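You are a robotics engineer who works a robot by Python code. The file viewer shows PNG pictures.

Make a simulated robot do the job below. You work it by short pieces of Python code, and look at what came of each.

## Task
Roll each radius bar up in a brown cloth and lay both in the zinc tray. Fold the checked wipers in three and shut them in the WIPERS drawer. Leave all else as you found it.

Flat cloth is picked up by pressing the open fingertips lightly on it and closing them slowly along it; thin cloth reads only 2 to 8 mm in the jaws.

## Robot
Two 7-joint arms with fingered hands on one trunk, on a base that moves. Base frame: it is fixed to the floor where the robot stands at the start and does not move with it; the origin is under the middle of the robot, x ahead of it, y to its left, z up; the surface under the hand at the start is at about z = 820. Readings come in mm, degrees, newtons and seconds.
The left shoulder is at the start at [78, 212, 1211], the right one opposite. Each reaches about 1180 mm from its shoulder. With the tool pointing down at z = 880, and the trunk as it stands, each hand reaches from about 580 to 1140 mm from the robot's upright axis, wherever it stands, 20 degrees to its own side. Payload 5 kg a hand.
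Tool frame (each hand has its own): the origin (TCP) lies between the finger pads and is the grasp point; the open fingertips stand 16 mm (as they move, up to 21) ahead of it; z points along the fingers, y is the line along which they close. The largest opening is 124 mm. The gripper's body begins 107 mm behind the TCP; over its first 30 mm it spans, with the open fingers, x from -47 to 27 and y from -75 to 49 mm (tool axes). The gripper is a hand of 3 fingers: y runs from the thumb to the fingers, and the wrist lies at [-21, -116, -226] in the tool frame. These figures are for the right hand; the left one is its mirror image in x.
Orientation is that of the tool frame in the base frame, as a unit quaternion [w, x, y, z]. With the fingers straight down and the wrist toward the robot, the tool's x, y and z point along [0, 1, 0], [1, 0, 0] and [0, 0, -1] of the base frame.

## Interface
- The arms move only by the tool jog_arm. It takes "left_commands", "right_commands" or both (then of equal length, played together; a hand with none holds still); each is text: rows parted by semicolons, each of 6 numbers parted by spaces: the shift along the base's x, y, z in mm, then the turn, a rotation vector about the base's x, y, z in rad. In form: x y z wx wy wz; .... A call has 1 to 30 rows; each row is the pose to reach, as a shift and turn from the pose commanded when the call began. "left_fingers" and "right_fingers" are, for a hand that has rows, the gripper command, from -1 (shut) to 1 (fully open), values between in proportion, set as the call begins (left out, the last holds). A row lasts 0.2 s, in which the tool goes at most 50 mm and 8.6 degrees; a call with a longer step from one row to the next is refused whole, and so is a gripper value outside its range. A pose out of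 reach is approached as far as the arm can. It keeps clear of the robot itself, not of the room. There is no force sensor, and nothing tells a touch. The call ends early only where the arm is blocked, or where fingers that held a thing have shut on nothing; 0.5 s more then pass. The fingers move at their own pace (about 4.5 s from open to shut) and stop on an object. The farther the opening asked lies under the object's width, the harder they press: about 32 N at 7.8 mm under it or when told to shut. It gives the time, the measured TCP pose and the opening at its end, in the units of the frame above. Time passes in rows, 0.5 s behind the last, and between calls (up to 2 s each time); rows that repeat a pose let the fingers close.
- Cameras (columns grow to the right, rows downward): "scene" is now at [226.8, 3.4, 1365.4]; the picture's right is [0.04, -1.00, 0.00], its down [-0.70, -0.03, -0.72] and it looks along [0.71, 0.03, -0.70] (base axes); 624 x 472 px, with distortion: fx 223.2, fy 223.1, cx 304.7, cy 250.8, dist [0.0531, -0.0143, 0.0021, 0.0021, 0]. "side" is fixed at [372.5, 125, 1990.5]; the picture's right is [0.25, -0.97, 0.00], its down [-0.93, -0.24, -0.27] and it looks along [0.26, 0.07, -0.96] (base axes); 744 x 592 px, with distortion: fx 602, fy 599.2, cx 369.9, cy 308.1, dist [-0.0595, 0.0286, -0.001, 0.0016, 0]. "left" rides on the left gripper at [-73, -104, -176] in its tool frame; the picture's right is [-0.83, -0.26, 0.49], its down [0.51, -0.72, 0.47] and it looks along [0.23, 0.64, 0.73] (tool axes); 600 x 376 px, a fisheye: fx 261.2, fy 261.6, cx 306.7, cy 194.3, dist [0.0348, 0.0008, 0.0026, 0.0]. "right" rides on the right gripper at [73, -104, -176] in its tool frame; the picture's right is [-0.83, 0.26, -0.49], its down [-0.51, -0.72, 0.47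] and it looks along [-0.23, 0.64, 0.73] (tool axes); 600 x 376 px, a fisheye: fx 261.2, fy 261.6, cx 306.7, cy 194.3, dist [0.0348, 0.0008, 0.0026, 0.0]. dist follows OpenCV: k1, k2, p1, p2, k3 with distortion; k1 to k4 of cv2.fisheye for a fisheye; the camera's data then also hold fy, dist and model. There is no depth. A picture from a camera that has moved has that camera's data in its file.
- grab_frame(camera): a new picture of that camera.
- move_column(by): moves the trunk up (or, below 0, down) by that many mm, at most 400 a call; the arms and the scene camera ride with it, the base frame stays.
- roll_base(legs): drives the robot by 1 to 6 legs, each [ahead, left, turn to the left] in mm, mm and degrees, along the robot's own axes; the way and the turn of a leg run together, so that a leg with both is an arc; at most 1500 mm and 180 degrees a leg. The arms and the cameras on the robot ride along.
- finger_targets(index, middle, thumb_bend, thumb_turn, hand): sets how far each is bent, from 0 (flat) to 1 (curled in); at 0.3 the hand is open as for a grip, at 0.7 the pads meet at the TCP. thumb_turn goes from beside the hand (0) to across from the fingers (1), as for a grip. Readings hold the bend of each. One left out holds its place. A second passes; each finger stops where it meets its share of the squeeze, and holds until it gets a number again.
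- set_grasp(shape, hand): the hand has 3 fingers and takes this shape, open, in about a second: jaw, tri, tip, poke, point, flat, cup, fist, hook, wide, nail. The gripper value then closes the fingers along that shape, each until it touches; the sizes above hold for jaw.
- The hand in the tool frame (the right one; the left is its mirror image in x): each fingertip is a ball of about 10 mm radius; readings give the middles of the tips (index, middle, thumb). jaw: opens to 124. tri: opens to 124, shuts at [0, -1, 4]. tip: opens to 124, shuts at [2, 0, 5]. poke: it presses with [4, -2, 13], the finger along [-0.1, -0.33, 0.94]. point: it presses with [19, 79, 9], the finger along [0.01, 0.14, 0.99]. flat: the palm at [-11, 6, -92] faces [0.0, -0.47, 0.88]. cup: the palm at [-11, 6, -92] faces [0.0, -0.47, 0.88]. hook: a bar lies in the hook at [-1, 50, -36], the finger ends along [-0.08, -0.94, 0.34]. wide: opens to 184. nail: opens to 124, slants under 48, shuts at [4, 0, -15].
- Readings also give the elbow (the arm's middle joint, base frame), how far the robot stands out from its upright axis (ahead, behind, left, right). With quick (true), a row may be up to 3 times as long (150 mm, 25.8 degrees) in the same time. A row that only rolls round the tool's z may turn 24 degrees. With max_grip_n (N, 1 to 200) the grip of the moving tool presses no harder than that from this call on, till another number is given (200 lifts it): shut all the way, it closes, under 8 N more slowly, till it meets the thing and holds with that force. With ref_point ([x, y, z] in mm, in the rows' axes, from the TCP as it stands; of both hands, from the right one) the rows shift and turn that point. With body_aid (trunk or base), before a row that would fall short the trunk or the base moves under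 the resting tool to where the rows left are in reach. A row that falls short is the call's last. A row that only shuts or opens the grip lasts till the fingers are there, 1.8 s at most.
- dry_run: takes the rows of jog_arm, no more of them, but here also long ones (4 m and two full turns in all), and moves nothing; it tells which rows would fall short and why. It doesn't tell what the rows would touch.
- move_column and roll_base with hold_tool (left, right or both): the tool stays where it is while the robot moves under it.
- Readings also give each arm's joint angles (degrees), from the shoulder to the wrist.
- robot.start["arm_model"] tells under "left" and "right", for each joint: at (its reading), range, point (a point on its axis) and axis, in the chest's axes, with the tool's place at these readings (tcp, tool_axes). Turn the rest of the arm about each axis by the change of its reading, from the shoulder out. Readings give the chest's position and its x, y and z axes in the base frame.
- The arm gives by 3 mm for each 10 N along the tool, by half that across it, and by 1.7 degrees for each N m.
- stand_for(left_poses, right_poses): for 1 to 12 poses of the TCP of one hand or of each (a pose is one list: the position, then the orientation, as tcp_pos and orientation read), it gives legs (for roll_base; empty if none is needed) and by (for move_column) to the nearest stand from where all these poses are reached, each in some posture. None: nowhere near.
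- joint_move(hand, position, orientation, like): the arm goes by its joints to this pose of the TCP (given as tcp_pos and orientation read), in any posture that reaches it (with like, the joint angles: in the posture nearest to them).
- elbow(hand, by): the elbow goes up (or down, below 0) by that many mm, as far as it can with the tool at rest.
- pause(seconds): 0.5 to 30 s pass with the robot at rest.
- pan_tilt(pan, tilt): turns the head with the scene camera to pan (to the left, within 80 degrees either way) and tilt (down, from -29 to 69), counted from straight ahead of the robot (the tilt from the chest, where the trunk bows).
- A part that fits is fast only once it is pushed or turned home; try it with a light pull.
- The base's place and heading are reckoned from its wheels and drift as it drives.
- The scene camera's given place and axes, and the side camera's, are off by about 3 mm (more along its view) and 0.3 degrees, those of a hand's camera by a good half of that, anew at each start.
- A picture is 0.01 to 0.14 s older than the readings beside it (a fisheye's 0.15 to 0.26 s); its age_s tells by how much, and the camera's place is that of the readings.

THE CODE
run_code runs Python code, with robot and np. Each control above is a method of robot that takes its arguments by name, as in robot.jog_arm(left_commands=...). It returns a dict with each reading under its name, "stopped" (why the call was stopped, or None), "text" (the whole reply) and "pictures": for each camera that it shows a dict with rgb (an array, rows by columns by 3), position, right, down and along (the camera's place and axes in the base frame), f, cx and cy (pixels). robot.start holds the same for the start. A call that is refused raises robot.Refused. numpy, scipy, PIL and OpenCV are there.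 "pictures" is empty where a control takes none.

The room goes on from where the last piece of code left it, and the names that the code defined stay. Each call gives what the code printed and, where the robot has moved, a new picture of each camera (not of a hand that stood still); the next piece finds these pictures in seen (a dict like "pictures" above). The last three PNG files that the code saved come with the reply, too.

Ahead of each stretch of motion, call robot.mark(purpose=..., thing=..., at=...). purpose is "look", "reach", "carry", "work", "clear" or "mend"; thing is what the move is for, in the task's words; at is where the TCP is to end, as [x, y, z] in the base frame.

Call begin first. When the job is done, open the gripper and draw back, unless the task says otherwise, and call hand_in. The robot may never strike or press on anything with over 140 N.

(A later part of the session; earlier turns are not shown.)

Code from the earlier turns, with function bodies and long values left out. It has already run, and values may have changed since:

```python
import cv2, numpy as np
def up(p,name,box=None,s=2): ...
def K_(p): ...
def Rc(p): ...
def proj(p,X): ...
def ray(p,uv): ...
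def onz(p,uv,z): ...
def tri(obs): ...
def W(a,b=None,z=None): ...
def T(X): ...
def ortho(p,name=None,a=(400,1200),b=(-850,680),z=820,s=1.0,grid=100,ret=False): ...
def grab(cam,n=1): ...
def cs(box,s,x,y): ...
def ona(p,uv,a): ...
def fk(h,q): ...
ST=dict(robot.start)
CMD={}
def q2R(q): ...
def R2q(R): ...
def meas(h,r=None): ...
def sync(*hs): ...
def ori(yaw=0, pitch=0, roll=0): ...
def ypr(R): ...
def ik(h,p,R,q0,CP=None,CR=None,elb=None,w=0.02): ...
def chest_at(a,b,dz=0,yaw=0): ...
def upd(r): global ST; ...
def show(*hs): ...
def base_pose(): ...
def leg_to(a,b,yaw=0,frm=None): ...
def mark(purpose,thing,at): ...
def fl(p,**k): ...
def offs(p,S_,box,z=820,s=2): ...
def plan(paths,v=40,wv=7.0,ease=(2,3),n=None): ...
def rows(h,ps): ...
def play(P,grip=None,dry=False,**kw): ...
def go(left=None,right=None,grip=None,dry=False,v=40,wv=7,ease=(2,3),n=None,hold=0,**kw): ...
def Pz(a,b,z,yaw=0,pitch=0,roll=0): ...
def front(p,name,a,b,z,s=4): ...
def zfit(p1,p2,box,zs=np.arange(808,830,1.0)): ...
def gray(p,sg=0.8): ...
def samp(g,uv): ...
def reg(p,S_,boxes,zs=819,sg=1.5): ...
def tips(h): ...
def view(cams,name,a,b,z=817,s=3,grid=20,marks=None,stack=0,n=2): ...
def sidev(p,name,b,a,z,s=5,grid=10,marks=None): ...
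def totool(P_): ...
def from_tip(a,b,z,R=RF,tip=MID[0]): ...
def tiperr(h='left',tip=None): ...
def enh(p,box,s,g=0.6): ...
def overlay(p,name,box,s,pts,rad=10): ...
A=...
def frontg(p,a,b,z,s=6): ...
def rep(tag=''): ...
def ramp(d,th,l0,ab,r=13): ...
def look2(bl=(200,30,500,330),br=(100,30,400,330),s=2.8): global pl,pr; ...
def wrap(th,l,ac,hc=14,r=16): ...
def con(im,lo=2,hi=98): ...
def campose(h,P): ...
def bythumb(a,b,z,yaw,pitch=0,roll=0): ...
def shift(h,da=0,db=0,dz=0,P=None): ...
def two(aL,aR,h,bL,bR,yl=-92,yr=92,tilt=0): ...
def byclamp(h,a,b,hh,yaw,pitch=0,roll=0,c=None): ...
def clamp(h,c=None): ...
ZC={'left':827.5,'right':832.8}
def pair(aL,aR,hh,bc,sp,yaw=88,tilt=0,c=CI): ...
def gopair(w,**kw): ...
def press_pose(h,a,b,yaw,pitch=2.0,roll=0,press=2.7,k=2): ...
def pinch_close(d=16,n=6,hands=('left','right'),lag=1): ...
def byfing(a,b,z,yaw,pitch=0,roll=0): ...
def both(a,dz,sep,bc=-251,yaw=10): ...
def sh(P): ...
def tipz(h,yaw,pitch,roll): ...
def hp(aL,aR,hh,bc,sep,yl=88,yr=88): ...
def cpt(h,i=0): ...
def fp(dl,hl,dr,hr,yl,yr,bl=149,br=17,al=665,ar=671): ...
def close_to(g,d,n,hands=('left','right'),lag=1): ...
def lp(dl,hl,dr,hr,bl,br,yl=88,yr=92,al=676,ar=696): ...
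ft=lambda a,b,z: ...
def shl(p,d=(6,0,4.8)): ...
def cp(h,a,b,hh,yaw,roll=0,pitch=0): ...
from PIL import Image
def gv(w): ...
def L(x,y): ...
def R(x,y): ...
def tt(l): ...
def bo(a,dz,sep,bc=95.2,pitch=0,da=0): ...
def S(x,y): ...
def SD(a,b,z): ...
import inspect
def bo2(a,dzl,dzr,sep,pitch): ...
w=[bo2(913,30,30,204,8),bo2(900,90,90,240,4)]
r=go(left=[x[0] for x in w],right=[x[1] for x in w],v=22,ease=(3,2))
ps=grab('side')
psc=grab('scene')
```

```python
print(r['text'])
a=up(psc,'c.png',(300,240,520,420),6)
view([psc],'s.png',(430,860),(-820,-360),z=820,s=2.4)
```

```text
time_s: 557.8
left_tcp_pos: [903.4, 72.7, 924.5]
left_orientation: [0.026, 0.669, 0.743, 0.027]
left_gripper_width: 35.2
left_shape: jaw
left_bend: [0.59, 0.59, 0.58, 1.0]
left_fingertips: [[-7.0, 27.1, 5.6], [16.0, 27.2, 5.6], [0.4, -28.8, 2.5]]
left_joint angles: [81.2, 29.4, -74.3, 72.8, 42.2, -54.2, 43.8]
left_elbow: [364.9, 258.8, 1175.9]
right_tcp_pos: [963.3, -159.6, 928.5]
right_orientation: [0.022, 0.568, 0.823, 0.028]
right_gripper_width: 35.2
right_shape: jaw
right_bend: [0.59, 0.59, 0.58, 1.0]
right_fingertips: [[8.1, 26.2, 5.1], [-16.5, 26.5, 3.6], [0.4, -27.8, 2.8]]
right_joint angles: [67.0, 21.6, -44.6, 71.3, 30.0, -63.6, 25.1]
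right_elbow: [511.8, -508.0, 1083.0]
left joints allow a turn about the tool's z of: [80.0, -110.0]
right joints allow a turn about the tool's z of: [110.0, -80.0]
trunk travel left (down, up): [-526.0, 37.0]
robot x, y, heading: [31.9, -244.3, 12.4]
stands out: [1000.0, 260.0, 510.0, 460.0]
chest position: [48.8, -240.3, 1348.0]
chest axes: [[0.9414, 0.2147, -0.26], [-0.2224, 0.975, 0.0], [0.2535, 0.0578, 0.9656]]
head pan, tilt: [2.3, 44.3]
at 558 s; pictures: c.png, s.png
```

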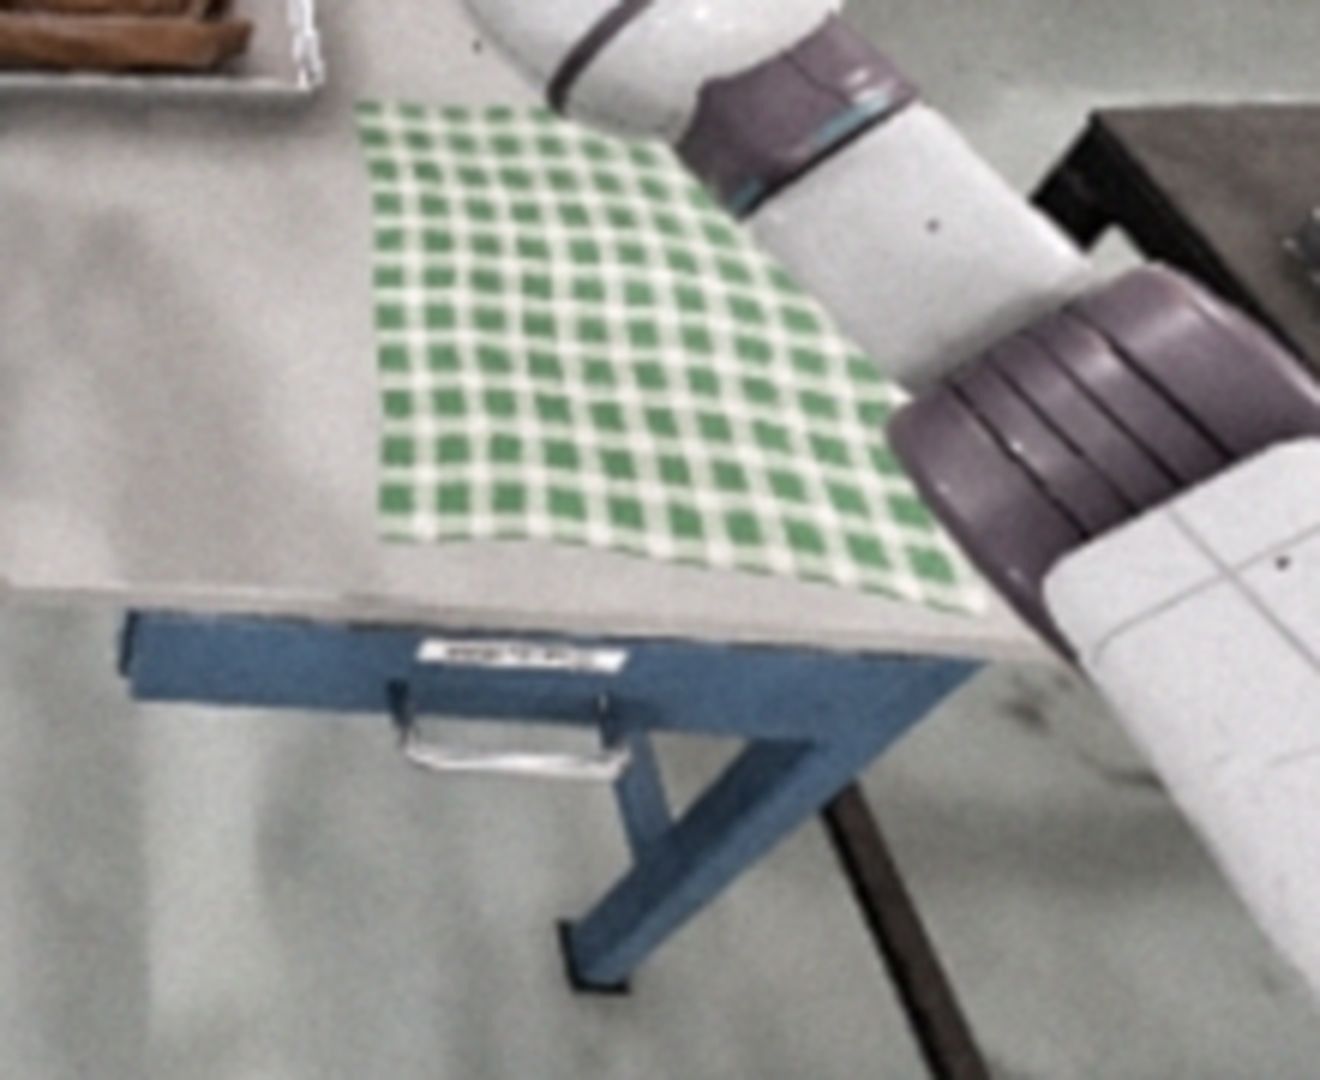

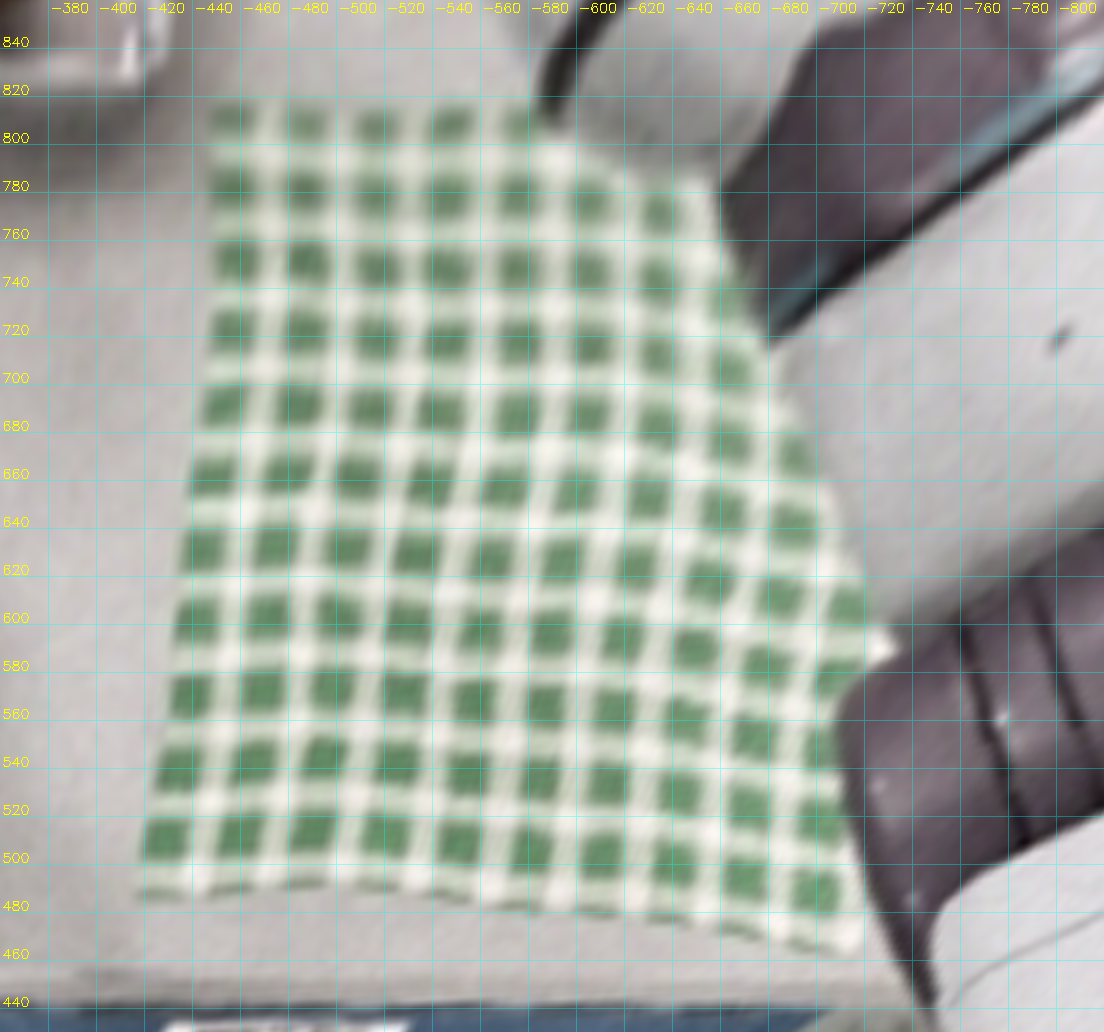

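```python
from scipy.spatial.transform import Rotation as Ro
def pq(P):
    R_=P[1]
    R_=R_ if isinstance(R_,Ro) else Ro.from_matrix(R_)
    q=R_.as_quat(); return [float(x) for x in P[0]]+[float(q[3]),float(q[0]),float(q[1]),float(q[2])]
print(pq(CMD['left']))
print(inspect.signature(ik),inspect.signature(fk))
Lp=[Pz(708,-468,833,-4,0,0),Pz(520,-450,840,-4,0,0),Pz(330,-367,690,0,0,0),Pz(400,-367,930,0,0,0),Pz(428,-507,685,-10,50,0),Pz(170,-507,685,-10,50,0)]
Rp=[Pz(688,-708,838,-4,0,0),Pz(500,-690,845,-4,0,0),Pz(330,-607,690,0,0,0),Pz(400,-607,930,0,0,0)]
o=robot.stand_for(left_poses=[pq(p) for p in Lp],right_poses=[pq(p) for p in Rp]); print(o['text'])
o=robot.stand_for(left_poses=[pq(p) for p in Lp[:4]],right_poses=[pq(p) for p in Rp+[Pz(428,-507,685,10,50,0),Pz(170,-507,685,10,50,0)]]); print(o['text'])
print(robot.start['text'])
for j in robot.start['arm_model']['right']['joints'] if 'joints' in robot.start['arm_model']['right'] else []: print(j)
```

```text
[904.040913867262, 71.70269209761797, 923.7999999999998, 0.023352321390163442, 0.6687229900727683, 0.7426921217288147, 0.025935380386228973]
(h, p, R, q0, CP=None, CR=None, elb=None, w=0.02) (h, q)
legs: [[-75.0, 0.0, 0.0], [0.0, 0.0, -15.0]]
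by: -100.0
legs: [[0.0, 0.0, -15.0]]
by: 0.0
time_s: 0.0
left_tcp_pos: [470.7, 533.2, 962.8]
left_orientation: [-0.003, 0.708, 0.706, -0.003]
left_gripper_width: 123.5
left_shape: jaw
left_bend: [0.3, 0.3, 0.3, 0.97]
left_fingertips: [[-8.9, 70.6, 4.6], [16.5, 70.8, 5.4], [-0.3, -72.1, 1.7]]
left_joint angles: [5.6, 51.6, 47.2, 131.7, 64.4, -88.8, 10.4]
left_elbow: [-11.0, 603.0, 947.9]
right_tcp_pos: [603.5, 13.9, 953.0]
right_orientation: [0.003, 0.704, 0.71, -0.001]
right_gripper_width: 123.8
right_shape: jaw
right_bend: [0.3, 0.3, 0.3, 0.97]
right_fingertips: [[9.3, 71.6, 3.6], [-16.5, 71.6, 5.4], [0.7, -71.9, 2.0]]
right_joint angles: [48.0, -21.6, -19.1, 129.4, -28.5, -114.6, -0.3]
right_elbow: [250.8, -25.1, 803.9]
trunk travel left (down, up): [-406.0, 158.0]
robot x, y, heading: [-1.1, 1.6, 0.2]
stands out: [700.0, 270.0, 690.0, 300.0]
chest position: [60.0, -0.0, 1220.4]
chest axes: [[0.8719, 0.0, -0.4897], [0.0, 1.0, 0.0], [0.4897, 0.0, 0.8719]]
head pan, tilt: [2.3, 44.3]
at 558 s; pictures: scene, side
```

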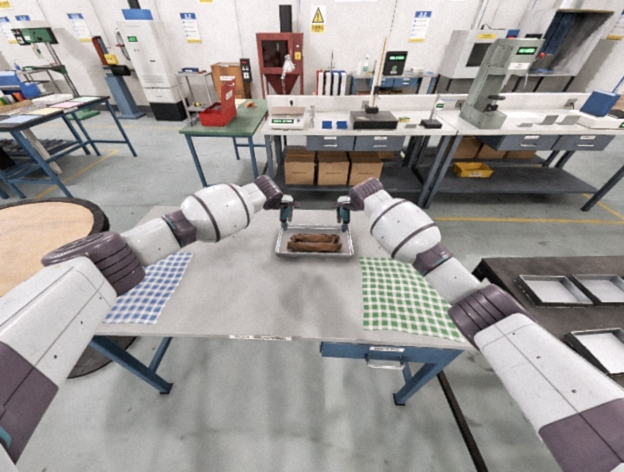

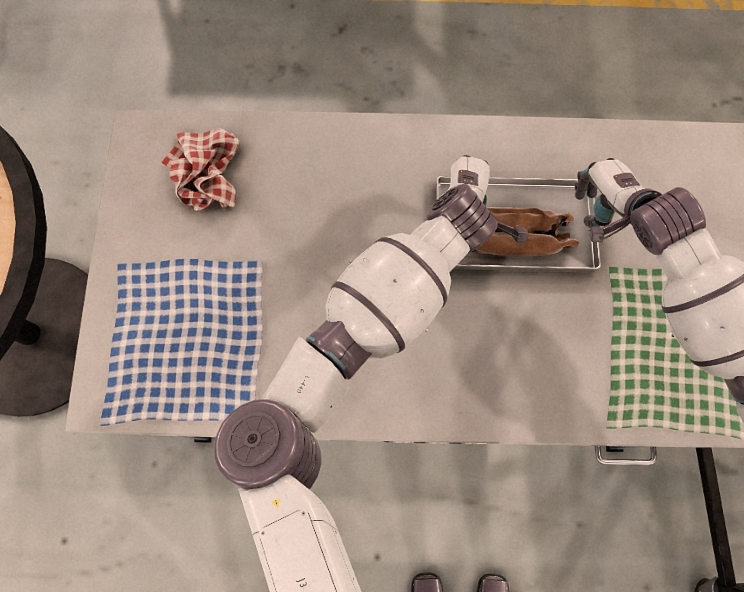

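```python
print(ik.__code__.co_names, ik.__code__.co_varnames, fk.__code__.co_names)
print(ST.keys() if isinstance(ST,dict) else ST)
print(robot.start['arm_model']['right'])
o=ik('right',CMD['right'][0],CMD['right'][1],np.array(r['right_joint angles']));print(o)
```

```text
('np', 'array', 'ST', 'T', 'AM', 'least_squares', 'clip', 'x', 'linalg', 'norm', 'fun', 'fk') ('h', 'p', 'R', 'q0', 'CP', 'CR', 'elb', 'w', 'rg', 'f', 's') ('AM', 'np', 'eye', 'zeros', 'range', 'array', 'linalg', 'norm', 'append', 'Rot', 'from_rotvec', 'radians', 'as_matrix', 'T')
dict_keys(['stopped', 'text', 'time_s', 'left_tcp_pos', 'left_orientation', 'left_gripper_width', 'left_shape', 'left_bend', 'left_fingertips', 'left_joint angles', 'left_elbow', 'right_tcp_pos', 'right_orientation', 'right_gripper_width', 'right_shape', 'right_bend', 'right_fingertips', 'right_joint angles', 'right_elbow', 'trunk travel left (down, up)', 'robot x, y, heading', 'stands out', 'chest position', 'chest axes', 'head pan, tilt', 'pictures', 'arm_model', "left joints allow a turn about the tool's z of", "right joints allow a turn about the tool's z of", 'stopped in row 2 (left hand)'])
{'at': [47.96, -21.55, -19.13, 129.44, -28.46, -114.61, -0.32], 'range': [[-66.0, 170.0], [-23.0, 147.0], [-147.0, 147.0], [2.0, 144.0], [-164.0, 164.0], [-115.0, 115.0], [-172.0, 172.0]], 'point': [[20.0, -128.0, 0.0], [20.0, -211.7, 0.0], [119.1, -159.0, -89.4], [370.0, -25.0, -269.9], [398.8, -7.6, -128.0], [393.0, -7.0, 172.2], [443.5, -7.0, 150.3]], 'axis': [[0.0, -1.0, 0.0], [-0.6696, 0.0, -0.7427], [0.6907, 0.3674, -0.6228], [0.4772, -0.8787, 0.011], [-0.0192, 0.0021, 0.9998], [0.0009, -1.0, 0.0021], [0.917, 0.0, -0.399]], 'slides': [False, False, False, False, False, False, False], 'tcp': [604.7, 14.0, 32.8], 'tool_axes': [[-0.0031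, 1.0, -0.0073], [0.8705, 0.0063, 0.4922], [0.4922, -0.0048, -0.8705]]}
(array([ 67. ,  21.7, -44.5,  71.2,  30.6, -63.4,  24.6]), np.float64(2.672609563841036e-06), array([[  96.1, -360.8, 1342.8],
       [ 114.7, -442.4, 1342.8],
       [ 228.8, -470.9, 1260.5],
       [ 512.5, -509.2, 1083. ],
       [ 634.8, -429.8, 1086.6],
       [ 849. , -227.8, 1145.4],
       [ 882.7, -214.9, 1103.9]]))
at 558 s; pictures: none, as the robot has not moved
```

```python
def chest(a,b,yaw,tr):
    x=np.interp(tr,[-100,0,120],[85,60,17]); z=np.interp(tr,[-100,0,120],[1115,1220.4,1348]); bow=np.radians(np.interp(tr,[-100,0,120],[38,29.3,15.1]))
    th=np.radians(13+yaw)
    Rz=Ro.from_euler('z',th).as_matrix(); Ry=Ro.from_euler('y',bow).as_matrix()
    CR=Rz@Ry
    CP=W(a,b,0)+Rz@np.array([x,0,z])
    return CP,CR
CP,CR=chest(*base_pose(),120); print(CP,CR.T)
for cr in (CR,CR.T):
    print(ik('right',CMD['right'][0],CMD['right'][1],np.array(r['right_joint angles']),CP,cr)[:2])
def test(stand,lst):
    CP,CR=chest(*stand)
    for h,P,nm in lst:
        q0=np.array([45,30,-40,95,20,-70,30.])
        q,e,pts=ik(h,P[0],P[1],q0,CP,CR)
        print('  ',h[0],nm,q.round(0),round(float(e),1),'elb',T(pts[3]).round(0))
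lst=[('left',Lp[0],'crease'),('right',Rp[0],'crease'),('left',Lp[1],'end'),('right',Rp[1],'end'),('left',Lp[2],'drw'),('right',Rp[2],'drw'),('left',Pz(428,-507,685,-10,50,0),'h0'),('left',Pz(170,-507,685,-10,50,0),'h1'),('right',Pz(428,-507,685,10,50,0),'h0'),('right',Pz(170,-507,685,10,50,0),'h1')]
for st in [(-330,-560,0,0),(-330,-560,0,120),(-300,-520,0,50)]:
    print(st); test(st,lst)
```

```text
[  48.5 -240.6 1348. ] [[ 0.9  0.2 -0.3]
 [-0.2  1.   0. ]
 [ 0.3  0.1  1. ]]
(array([ 67.3,  21.1, -44.7,  70.7,  30.6, -63.3,  24.4]), np.float64(4.3851488697506185e-06))
(array([ 46.7,  -7.6, -57.8,  45. ,  34.6, -53.9,  12.8]), np.float64(0.00017698744956345746))
(-330, -560, 0, 0)
   l crease [ 90.   8. -37.  50.  25. -66.  19.] 0.0 elb [ 177. -299. 1003.]
   r crease [ 87.  13. -35.  58.  21. -71.  26.] 0.0 elb [ 159. -862.  981.]
   l end [ 71.  22. -35.  94.  23. -85.  30.] 0.0 elb [  70. -187.  895.]
   r end [ 69.  23. -33.  99.  19. -90.  37.] 0.0 elb [  57. -939.  885.]
   l drw [ 42.  36. -30. 116.  15. -76.  40.] 0.0 elb [-132.  -84.  829.]
   r drw [ 47.  22. -40. 113.   4. -84.  44.] 0.0 elb [ -86. -928.  789.]
   l h0 [ 26.   1. -12.  99. -13.  -9.  13.] 0.0 elb [-245. -350.  731.]
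   l h1 [ 29.  43. -64. 122. -75. -58.  98.] 0.0 elb [-240.  -46.  838.]
   r h0 [ 45.  19. -51.  95. -61. -40.  86.] 0.0 elb [-108. -899.  771.]
   r h1 [ 33.  31. -70. 117. -73. -62.  90.] 0.0 elb [-210. -989.  785.]
(-330, -560, 0, 120)
   l crease [ 83.  -4. -21.   9.  15. -39.   5.] 11.7 elb [ 161. -395. 1195.]
   r crease [ 77.   5. -38.  28.  23. -49.  22.] 0.0 elb [ 140. -793. 1140.]
   l end [ 55.  20. -40.  79.  21. -68.  30.] 0.0 elb [  22. -206. 1011.]
   r end [ 53.  21. -38.  84.  16. -73.  38.] 0.0 elb [   5. -924. 1000.]
   l drw [ 30.  32. -37.  97.  11. -60.  41.] 0.0 elb [-160. -111.  948.]
   r drw [ 34.  20. -44.  94.   1. -67.  47.] 0.0 elb [-124. -914.  917.]
   l h0 [ 46.  28. -77.  74. -71. -48. 126.] 0.0 elb [ -59. -156.  971.]
   l h1 [ 30.  39. -82. 100. -77. -65. 117.] 0.0 elb [-190.  -77.  960.]
   r h0 [ 48.  18. -79.  70. -68. -51. 120.] 0.0 elb [ -37. -887.  954.]
   r h1 [ 31.  28. -85.  95. -75. -68. 110.] 0.0 elb [-166. -964.  922.]
(-300, -520, 0, 50)
   l crease [ 81.   6. -39.  48.  22. -62.  22.] 0.0 elb [ 181. -281. 1036.]
   r crease [ 77.  17. -36.  59.  23. -67.  26.] 0.0 elb [ 150. -849. 1011.]
   l end [ 62.  20. -38.  93.  19. -81.  34.] 0.0 elb [  70. -167.  927.]
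   r end [ 58.  27. -33.  99.  19. -83.  37.] 0.0 elb [  33. -934.  926.]
   l drw [ 35.  32. -35. 112.   9. -73.  43.] 0.0 elb [-129.  -70.  865.]
   r drw [ 37.  26. -39. 111.   4. -76.  45.] 0.0 elb [-109. -923.  846.]
   l h0 [ 42.  28. -60.  92. -67. -44. 103.] 0.0 elb [ -83. -112.  857.]
   l h1 [ 30.  39. -76. 113. -77. -65. 103.] 0.0 elb [-188.  -37.  873.]
   r h0 [ 43.  26. -62.  91. -66. -45. 102.] 0.0 elb [ -74. -911.  853.]
   r h1 [ 30.  36. -77. 112. -77. -66. 101.] 0.0 elb [-182. -983.  861.]
at 558 s; pictures: none, as the robot has not moved
```

```python
import copy
def moved(p,d_b,dyaw=0):
    q=dict(p); 
    bp=base_pose(); c=W(bp[0],bp[1],0); Rz=Ro.from_euler('z',np.radians(dyaw)).as_matrix()
    q['position']=Rz@(np.array(p['position'])-c)+W(bp[0]-0.8,bp[1]+d_b,0)
    for k in ('right','down','along'): q[k]=Rz@np.array(p[k])
    return q
pA=moved(psc,347.7,0.4)
o=tri([(psc,(482.5,258.3)),(pA,(577.5,261.5))]); print(T(o[0]),o[1])
zt=o[0][2]
for uv in [(482.5,258.3),(467,290),(560,362),(624,425),(516,277),(536,306),(565,333),(600,375)]:
    print(uv,T(onz(psc,uv,zt)).round(0))
for uv in [(440,372),(482,470)]: print('bar',T(onz(psc,uv,30)).round(0))
a=up(psc,'c.png',(400,230,624,472),4)
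```

```text
[ 825.3 -953.4  824.1] [array([ 0.1, -0.4]), array([-0.1,  0.4])]
(482.5, 258.3) [[ 823. -952.  824.]]
(467, 290) [[ 657. -814.  824.]]
(560, 362) [[ 419. -951.  824.]]
(624, 425) [[ 277. -995.  824.]]
(516, 277) [[  728. -1023.   824.]]
(536, 306) [[  601. -1009.   824.]]
(565, 333) [[  508. -1030.   824.]]
(600, 375) [[  389. -1032.   824.]]
bar [[  646. -1031.    30.]]
bar [[  237. -1054.    30.]]
at 558 s; pictures: c.png
```

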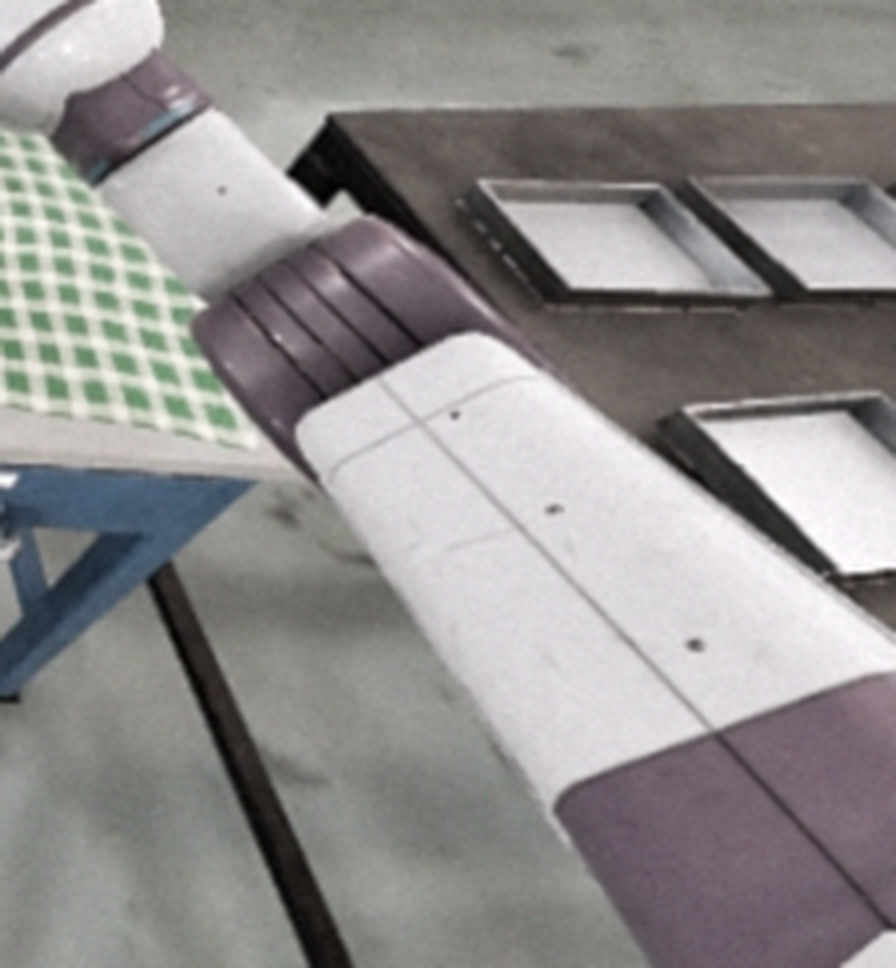

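```python
robot.mark(purpose='reach',thing='green checked wiper',at=[float(x) for x in W(708,-468,840)])
leg=leg_to(-110,-500,-4); print(leg)
r=robot.roll_base(legs=[[float(x) for x in leg]]); upd(r); sync('left','right')
print(r['stopped'],base_pose()); show('left','right')
pl=grab('left');pr=grab('right');ps=grab('side');psc=grab('scene')
view([psc,pl,pr],'s.png',(440,850),(-790,-380),z=820,s=1.9)
```

```text
[-75.84360885954143, -258.0744875785667, -3.4000000000000004]
None (np.float64(-102.17740687780729), np.float64(-491.92304024484054), -3.5)
left T [ 818.9 -436.8  924.2] ypr [-10.3   3.8  -0.2] err [0. 0. 0.] w 35.2 bend [0.59, 0.59, 0.58, 1.0] q [ 81.  29. -74.  73.  43. -55.  44.] elb [ 357. -107. 1177.]
right T [ 811.6 -676.3  929.1] ypr [ 4.3  4.1 -0.3] err [0. 0. 0.] w 35.2 bend [0.59, 0.59, 0.58, 1.0] q [ 67.  22. -45.  71.  30. -64.  25.] elb [ 281. -884. 1083.]
at 561 s; pictures: scene, right, left, side
```

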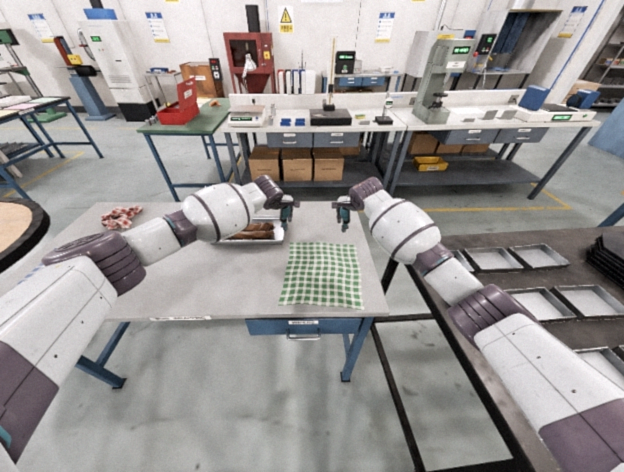

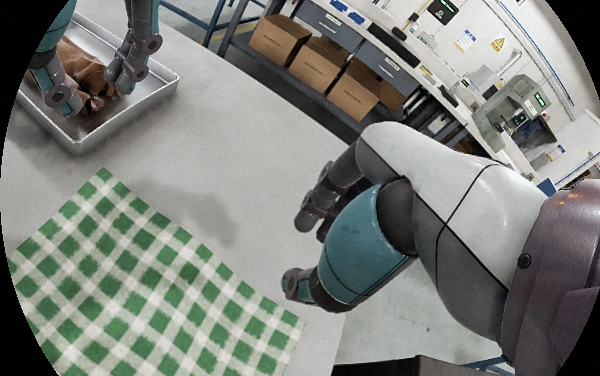

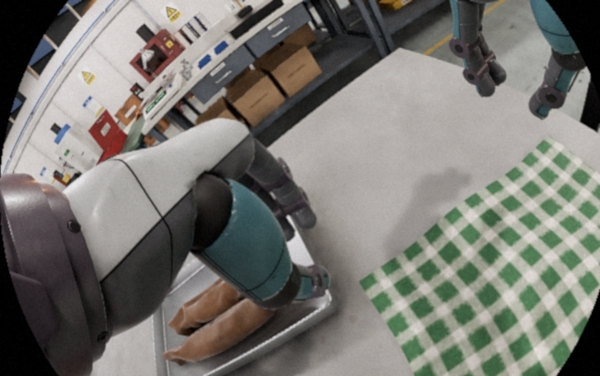

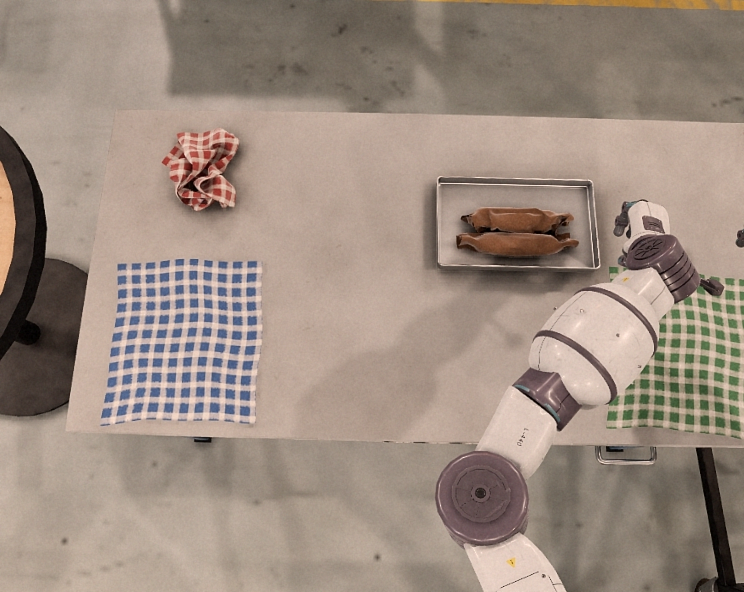

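```python
view([psc],'s.png',(440,850),(-790,-380),z=820,s=2.4)
view([pl],'s1.png',(560,850),(-790,-380),z=817.5,s=2.4)
view([pr],'s2.png',(560,850),(-790,-380),z=822.3,s=2.4)
```

```text
at 561 s; pictures: s.png, s1.png, s2.png
```

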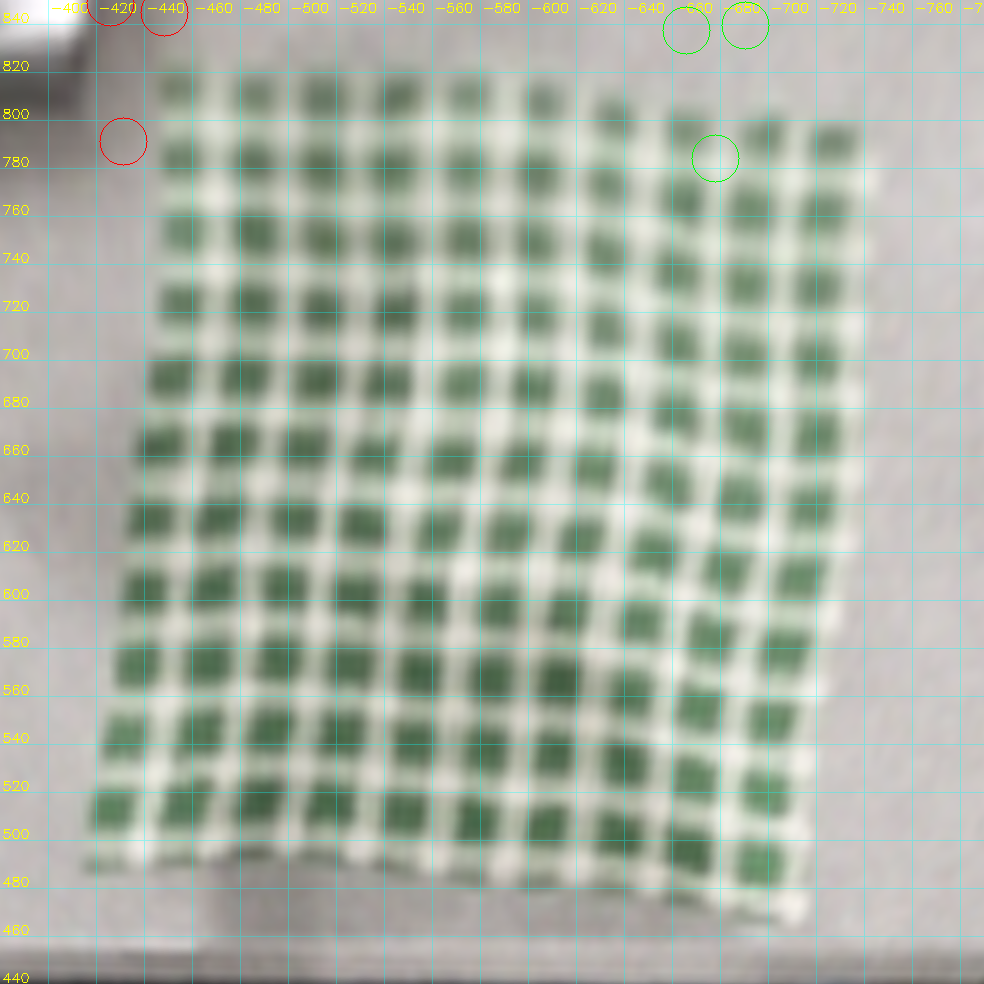

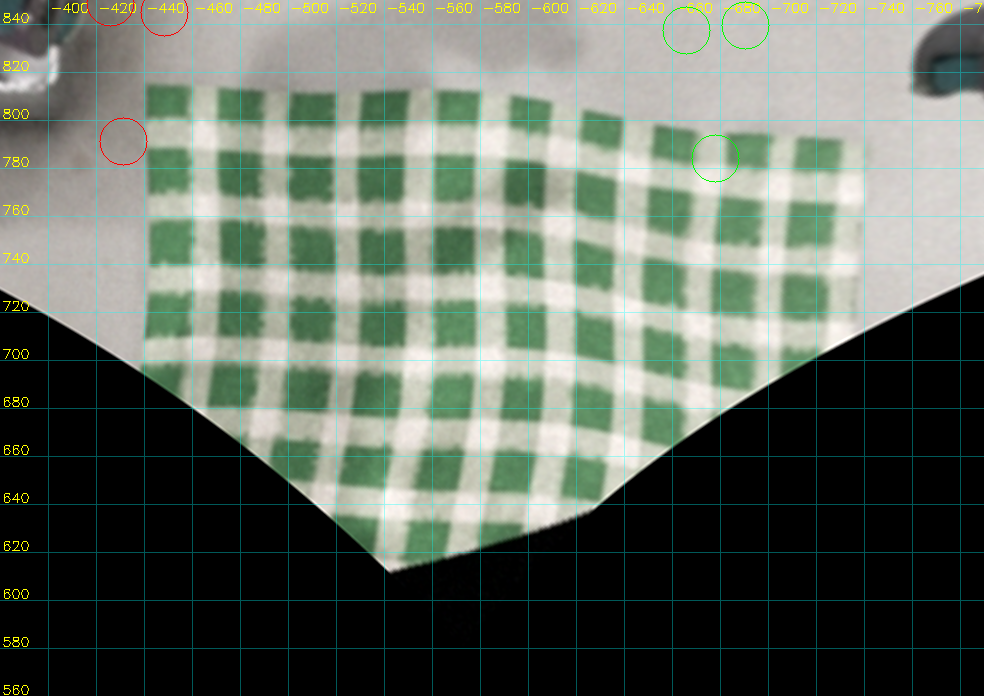

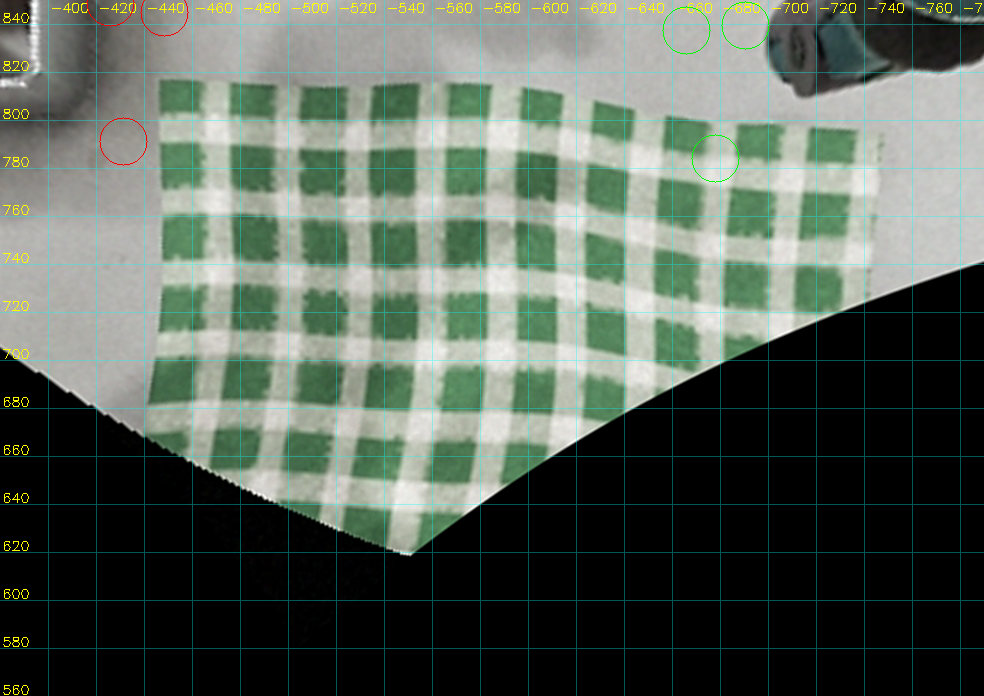

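```python
print(ZC if 'ZC' in globals() else None)
robot.mark(purpose='reach',thing='green checked wiper',at=[float(x) for x in W(706,-470,829.5)])
YL,YR=-6,-2
r=go(left=[Pz(735,-462,875,YL,1.5,0),Pz(707,-470,843,YL,1.2,0),Pz(706,-470,829.3,YL,1.2,0)],right=[Pz(720,-700,880,YR,1.5,0),Pz(691,-707,847,YR,1.2,0),Pz(690,-707,833.6,YR,1.2,0)],grip={'left':38,'right':38},v=26,ease=(2,5),hold=1)
show('left','right')
for h in ('left','right'): print([T(t).round(1) for t in np.array(tips(h))])
pl=grab('left');pr=grab('right');psc=grab('scene')
look2((230,100,480,350),(120,100,370,350),3.2)
```

```text
{'left': 827.5, 'right': 832.8}
left T [ 705.4 -471.3  831.2] ypr [-6.   1.1 -0.1] err [-0.6 -1.3  1.9] w 38.4 bend [0.58, 0.58, 0.57, 1.0] q [ 72.  31. -76.  86.  30. -61.  61.] elb [ 320.  -91. 1119.]
right T [ 689.4 -708.5  836.6] ypr [-1.7  1.3  0. ] err [-0.6 -1.5  3. ] w 37.8 bend [0.58, 0.58, 0.57, 1.0] q [ 53.  30. -44.  88.  23. -67.  38.] elb [ 184. -944. 1021.]
[array([ 732.1, -482.5,  827. ]), array([ 736.1, -458.5,  827.1]), array([ 674.9, -468. ,  828.1])]
[array([ 717.9, -700.6,  832.2]), array([ 718.7, -725.3,  832.2]), array([ 660.2, -707. ,  832.4])]
at 563 s; pictures: scene, right, left, side, h.png
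```

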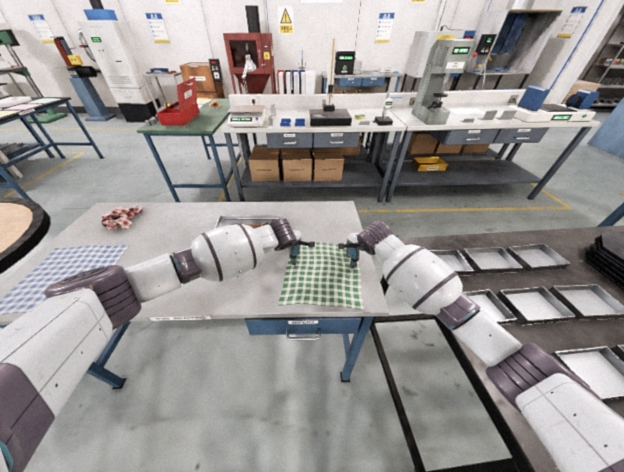

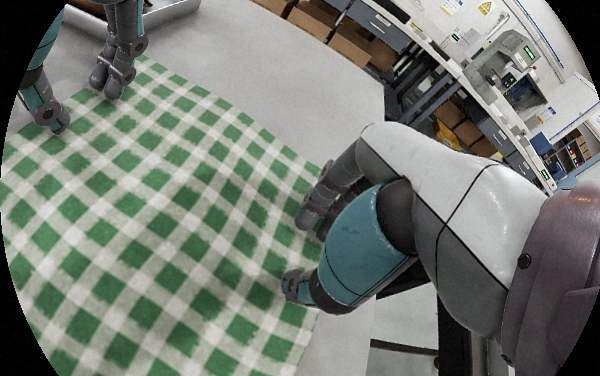

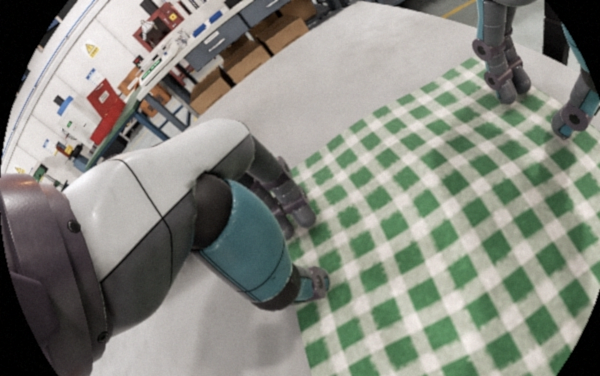

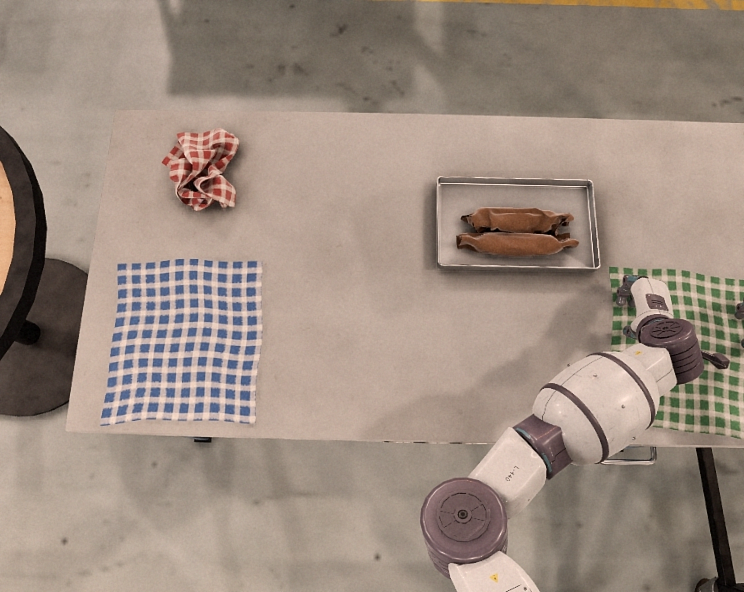

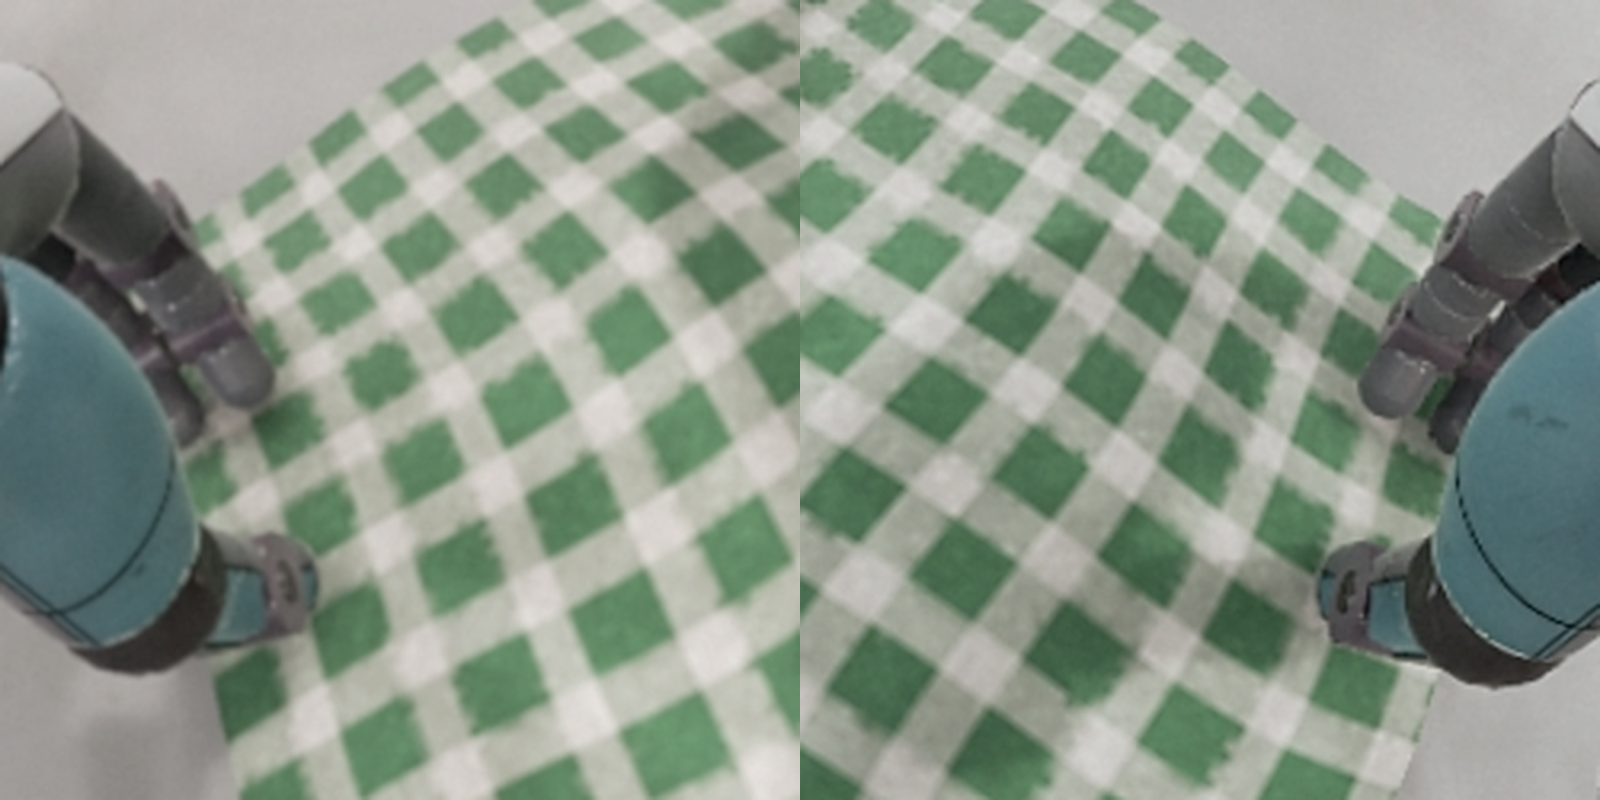

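```python
robot.mark(purpose='work',thing='green checked wiper',at=[float(x) for x in W(706,-470,829.5)])
L0,R0=CMD['left'],CMD['right']
r=go(left=[L0],right=[R0],grip={'left':14,'right':14},n=4,ease=(1,1))
show('left','right')
pl=grab('left');pr=grab('right')
look2((230,100,480,350),(120,100,370,350),3.2)
```

```text
STOPPED: stopped in row 4 (right hand): the held thing left the tool; the commanded pose is now the measured one
time_s: 565.7
left_tcp_pos: [793.9, -300.7, 831.2]
left_orientation: [0.007, 0.663, 0.749, 0.007]
left_gripper_width: 15.4
left_shape: jaw
left_bend: [0.66, 0.66, 0.65, 1.0]
left_fingertips: [[-8.1, 16.7, 5.2], [15.6, 17.0, 3.9], [-0.4, -17.9, 4.4]]
left_joint angles: [72.3, 31.3, -76.4, 85.9, 30.0, -61.4, 60.6]
left_elbow: [332.0, -16.1, 1118.0]
right_tcp_pos: [832.6, -534.8, 837.7]
right_orientation: [0.007, 0.634, 0.773, 0.009]
right_gripper_width: 15.0
right_shape: jaw
right_bend: [0.65, 0.65, 0.65, 1.0]
right_fingertips: [[8.0, 16.7, 5.1], [-15.4, 17.8, 5.4], [-1.9, -21.3, 5.0]]
right_joint angles: [52.8, 29.9, -43.9, 88.2, 23.4, -66.9, 37.4]
right_elbow: [392.0, -876.9, 1021.0]
left joints allow a turn about the tool's z of: [140.0, -140.0]
right joints allow a turn about the tool's z of: [100.0, -150.0]
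trunk travel left (down, up): [-526.0, 37.0]
robot x, y, heading: [11.1, -502.8, 9.5]
stands out: [880.0, 260.0, 520.0, 530.0]
chest position: [25.0, -503.5, 1347.9]
chest axes: [[0.9526, 0.1581, -0.26], [-0.1637, 0.9865, 0.0001], [0.2566, 0.0425, 0.9656]]
head pan, tilt: [2.3, 44.3]
stopped in row 4 (right hand): the held thing left the tool; the commanded pose is now the measured one
Traceback (most recent call last):
  File "code225", line 3, in <module>
    r=go(left=[L0],right=[R0],grip={'left':14,'right':14},n=4,ease=(1,1))
  File "code9", line 54, in go
    return play(P,grip,dry,**kw)
  File "code9", line 48, in play
    print(r['text']); sync(*hs); raise RuntimeError('short')
                                 ^^^^^^^^^^^^^^^^^^^^^^^^^^^
RuntimeError: short
at 566 s; pictures: scene, right, left, side
```

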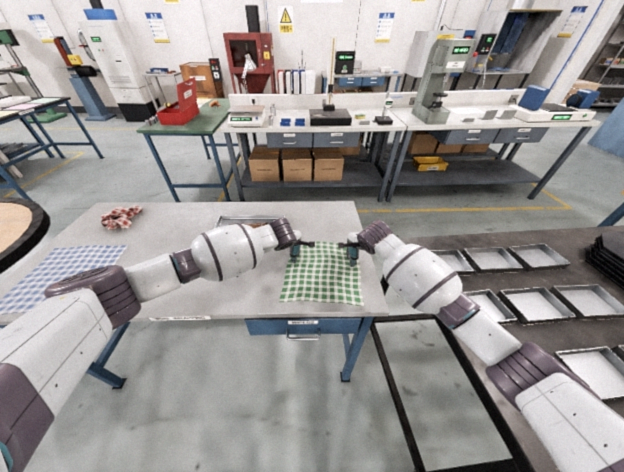

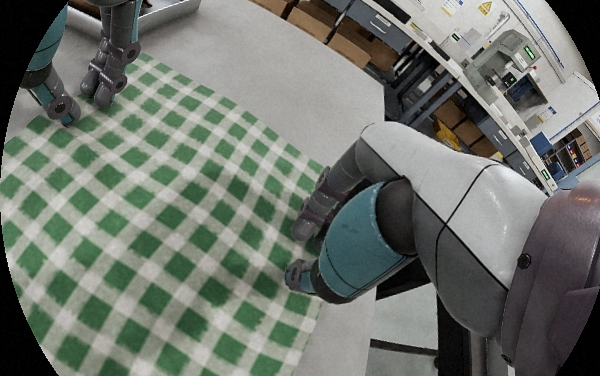

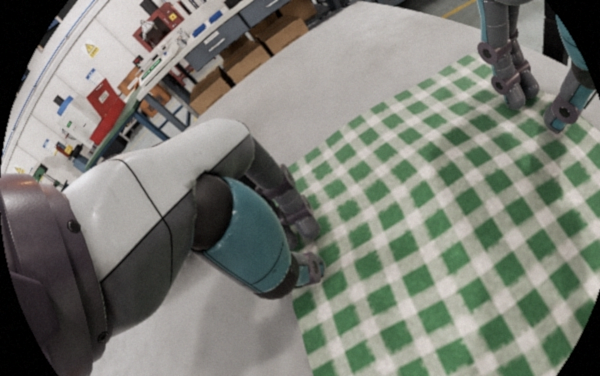

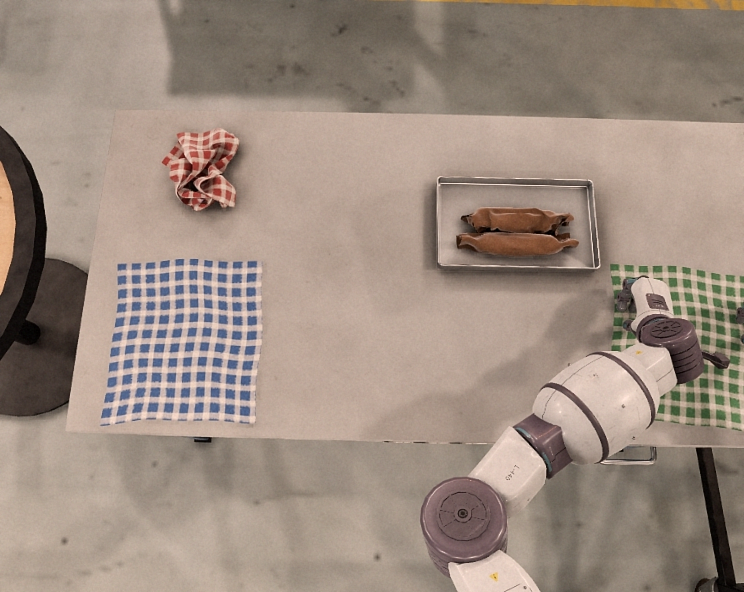

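```python
show('left','right')
for h in ('left','right'): print([T(t).round(1) for t in np.array(tips(h))])
pl=grab('left');pr=grab('right');psc=grab('scene')
look2((230,100,480,350),(120,100,370,350),3.2)
A=np.hstack([np.array(Image.fromarray(pr['rgb'][20:180,0:160]).resize((800,800),Image.LANCZOS)),np.array(Image.fromarray(pl['rgb'][20:180,440:600]).resize((800,800),Image.LANCZOS))])
Image.fromarray(A).save('x.png')
view([psc],'s.png',(440,850),(-790,-380),z=820,s=2.4)
```

```text
Traceback (most recent call last):
  File "code226", line 1, in <module>
    show('left','right')
    ~~~~^^^^^^^^^^^^^^^^
  File "code7", line 10, in show
    p,R=meas(h); print(h,'T',T(p),'ypr',ypr(R),'err',T(p-CMD[h][0]),'w',ST[h+'_gripper_width'],'bend',ST[h+'_bend'],'q',np.round(ST[h+'_joint angles']),'elb',T(ST[h+'_elbow']).round(0))
                                        ~~~^^^
  File "code6", line 18, in ypr
    M=RT.T@R@R0.T; e=Rot.from_matrix(M).as_euler('ZXY',degrees=True); return np.array([e[0],-e[2],e[1]])
             ^^^^
AttributeError: 'tuple' object has no attribute 'T'
at 566 s; pictures: none, as the robot has not moved
```

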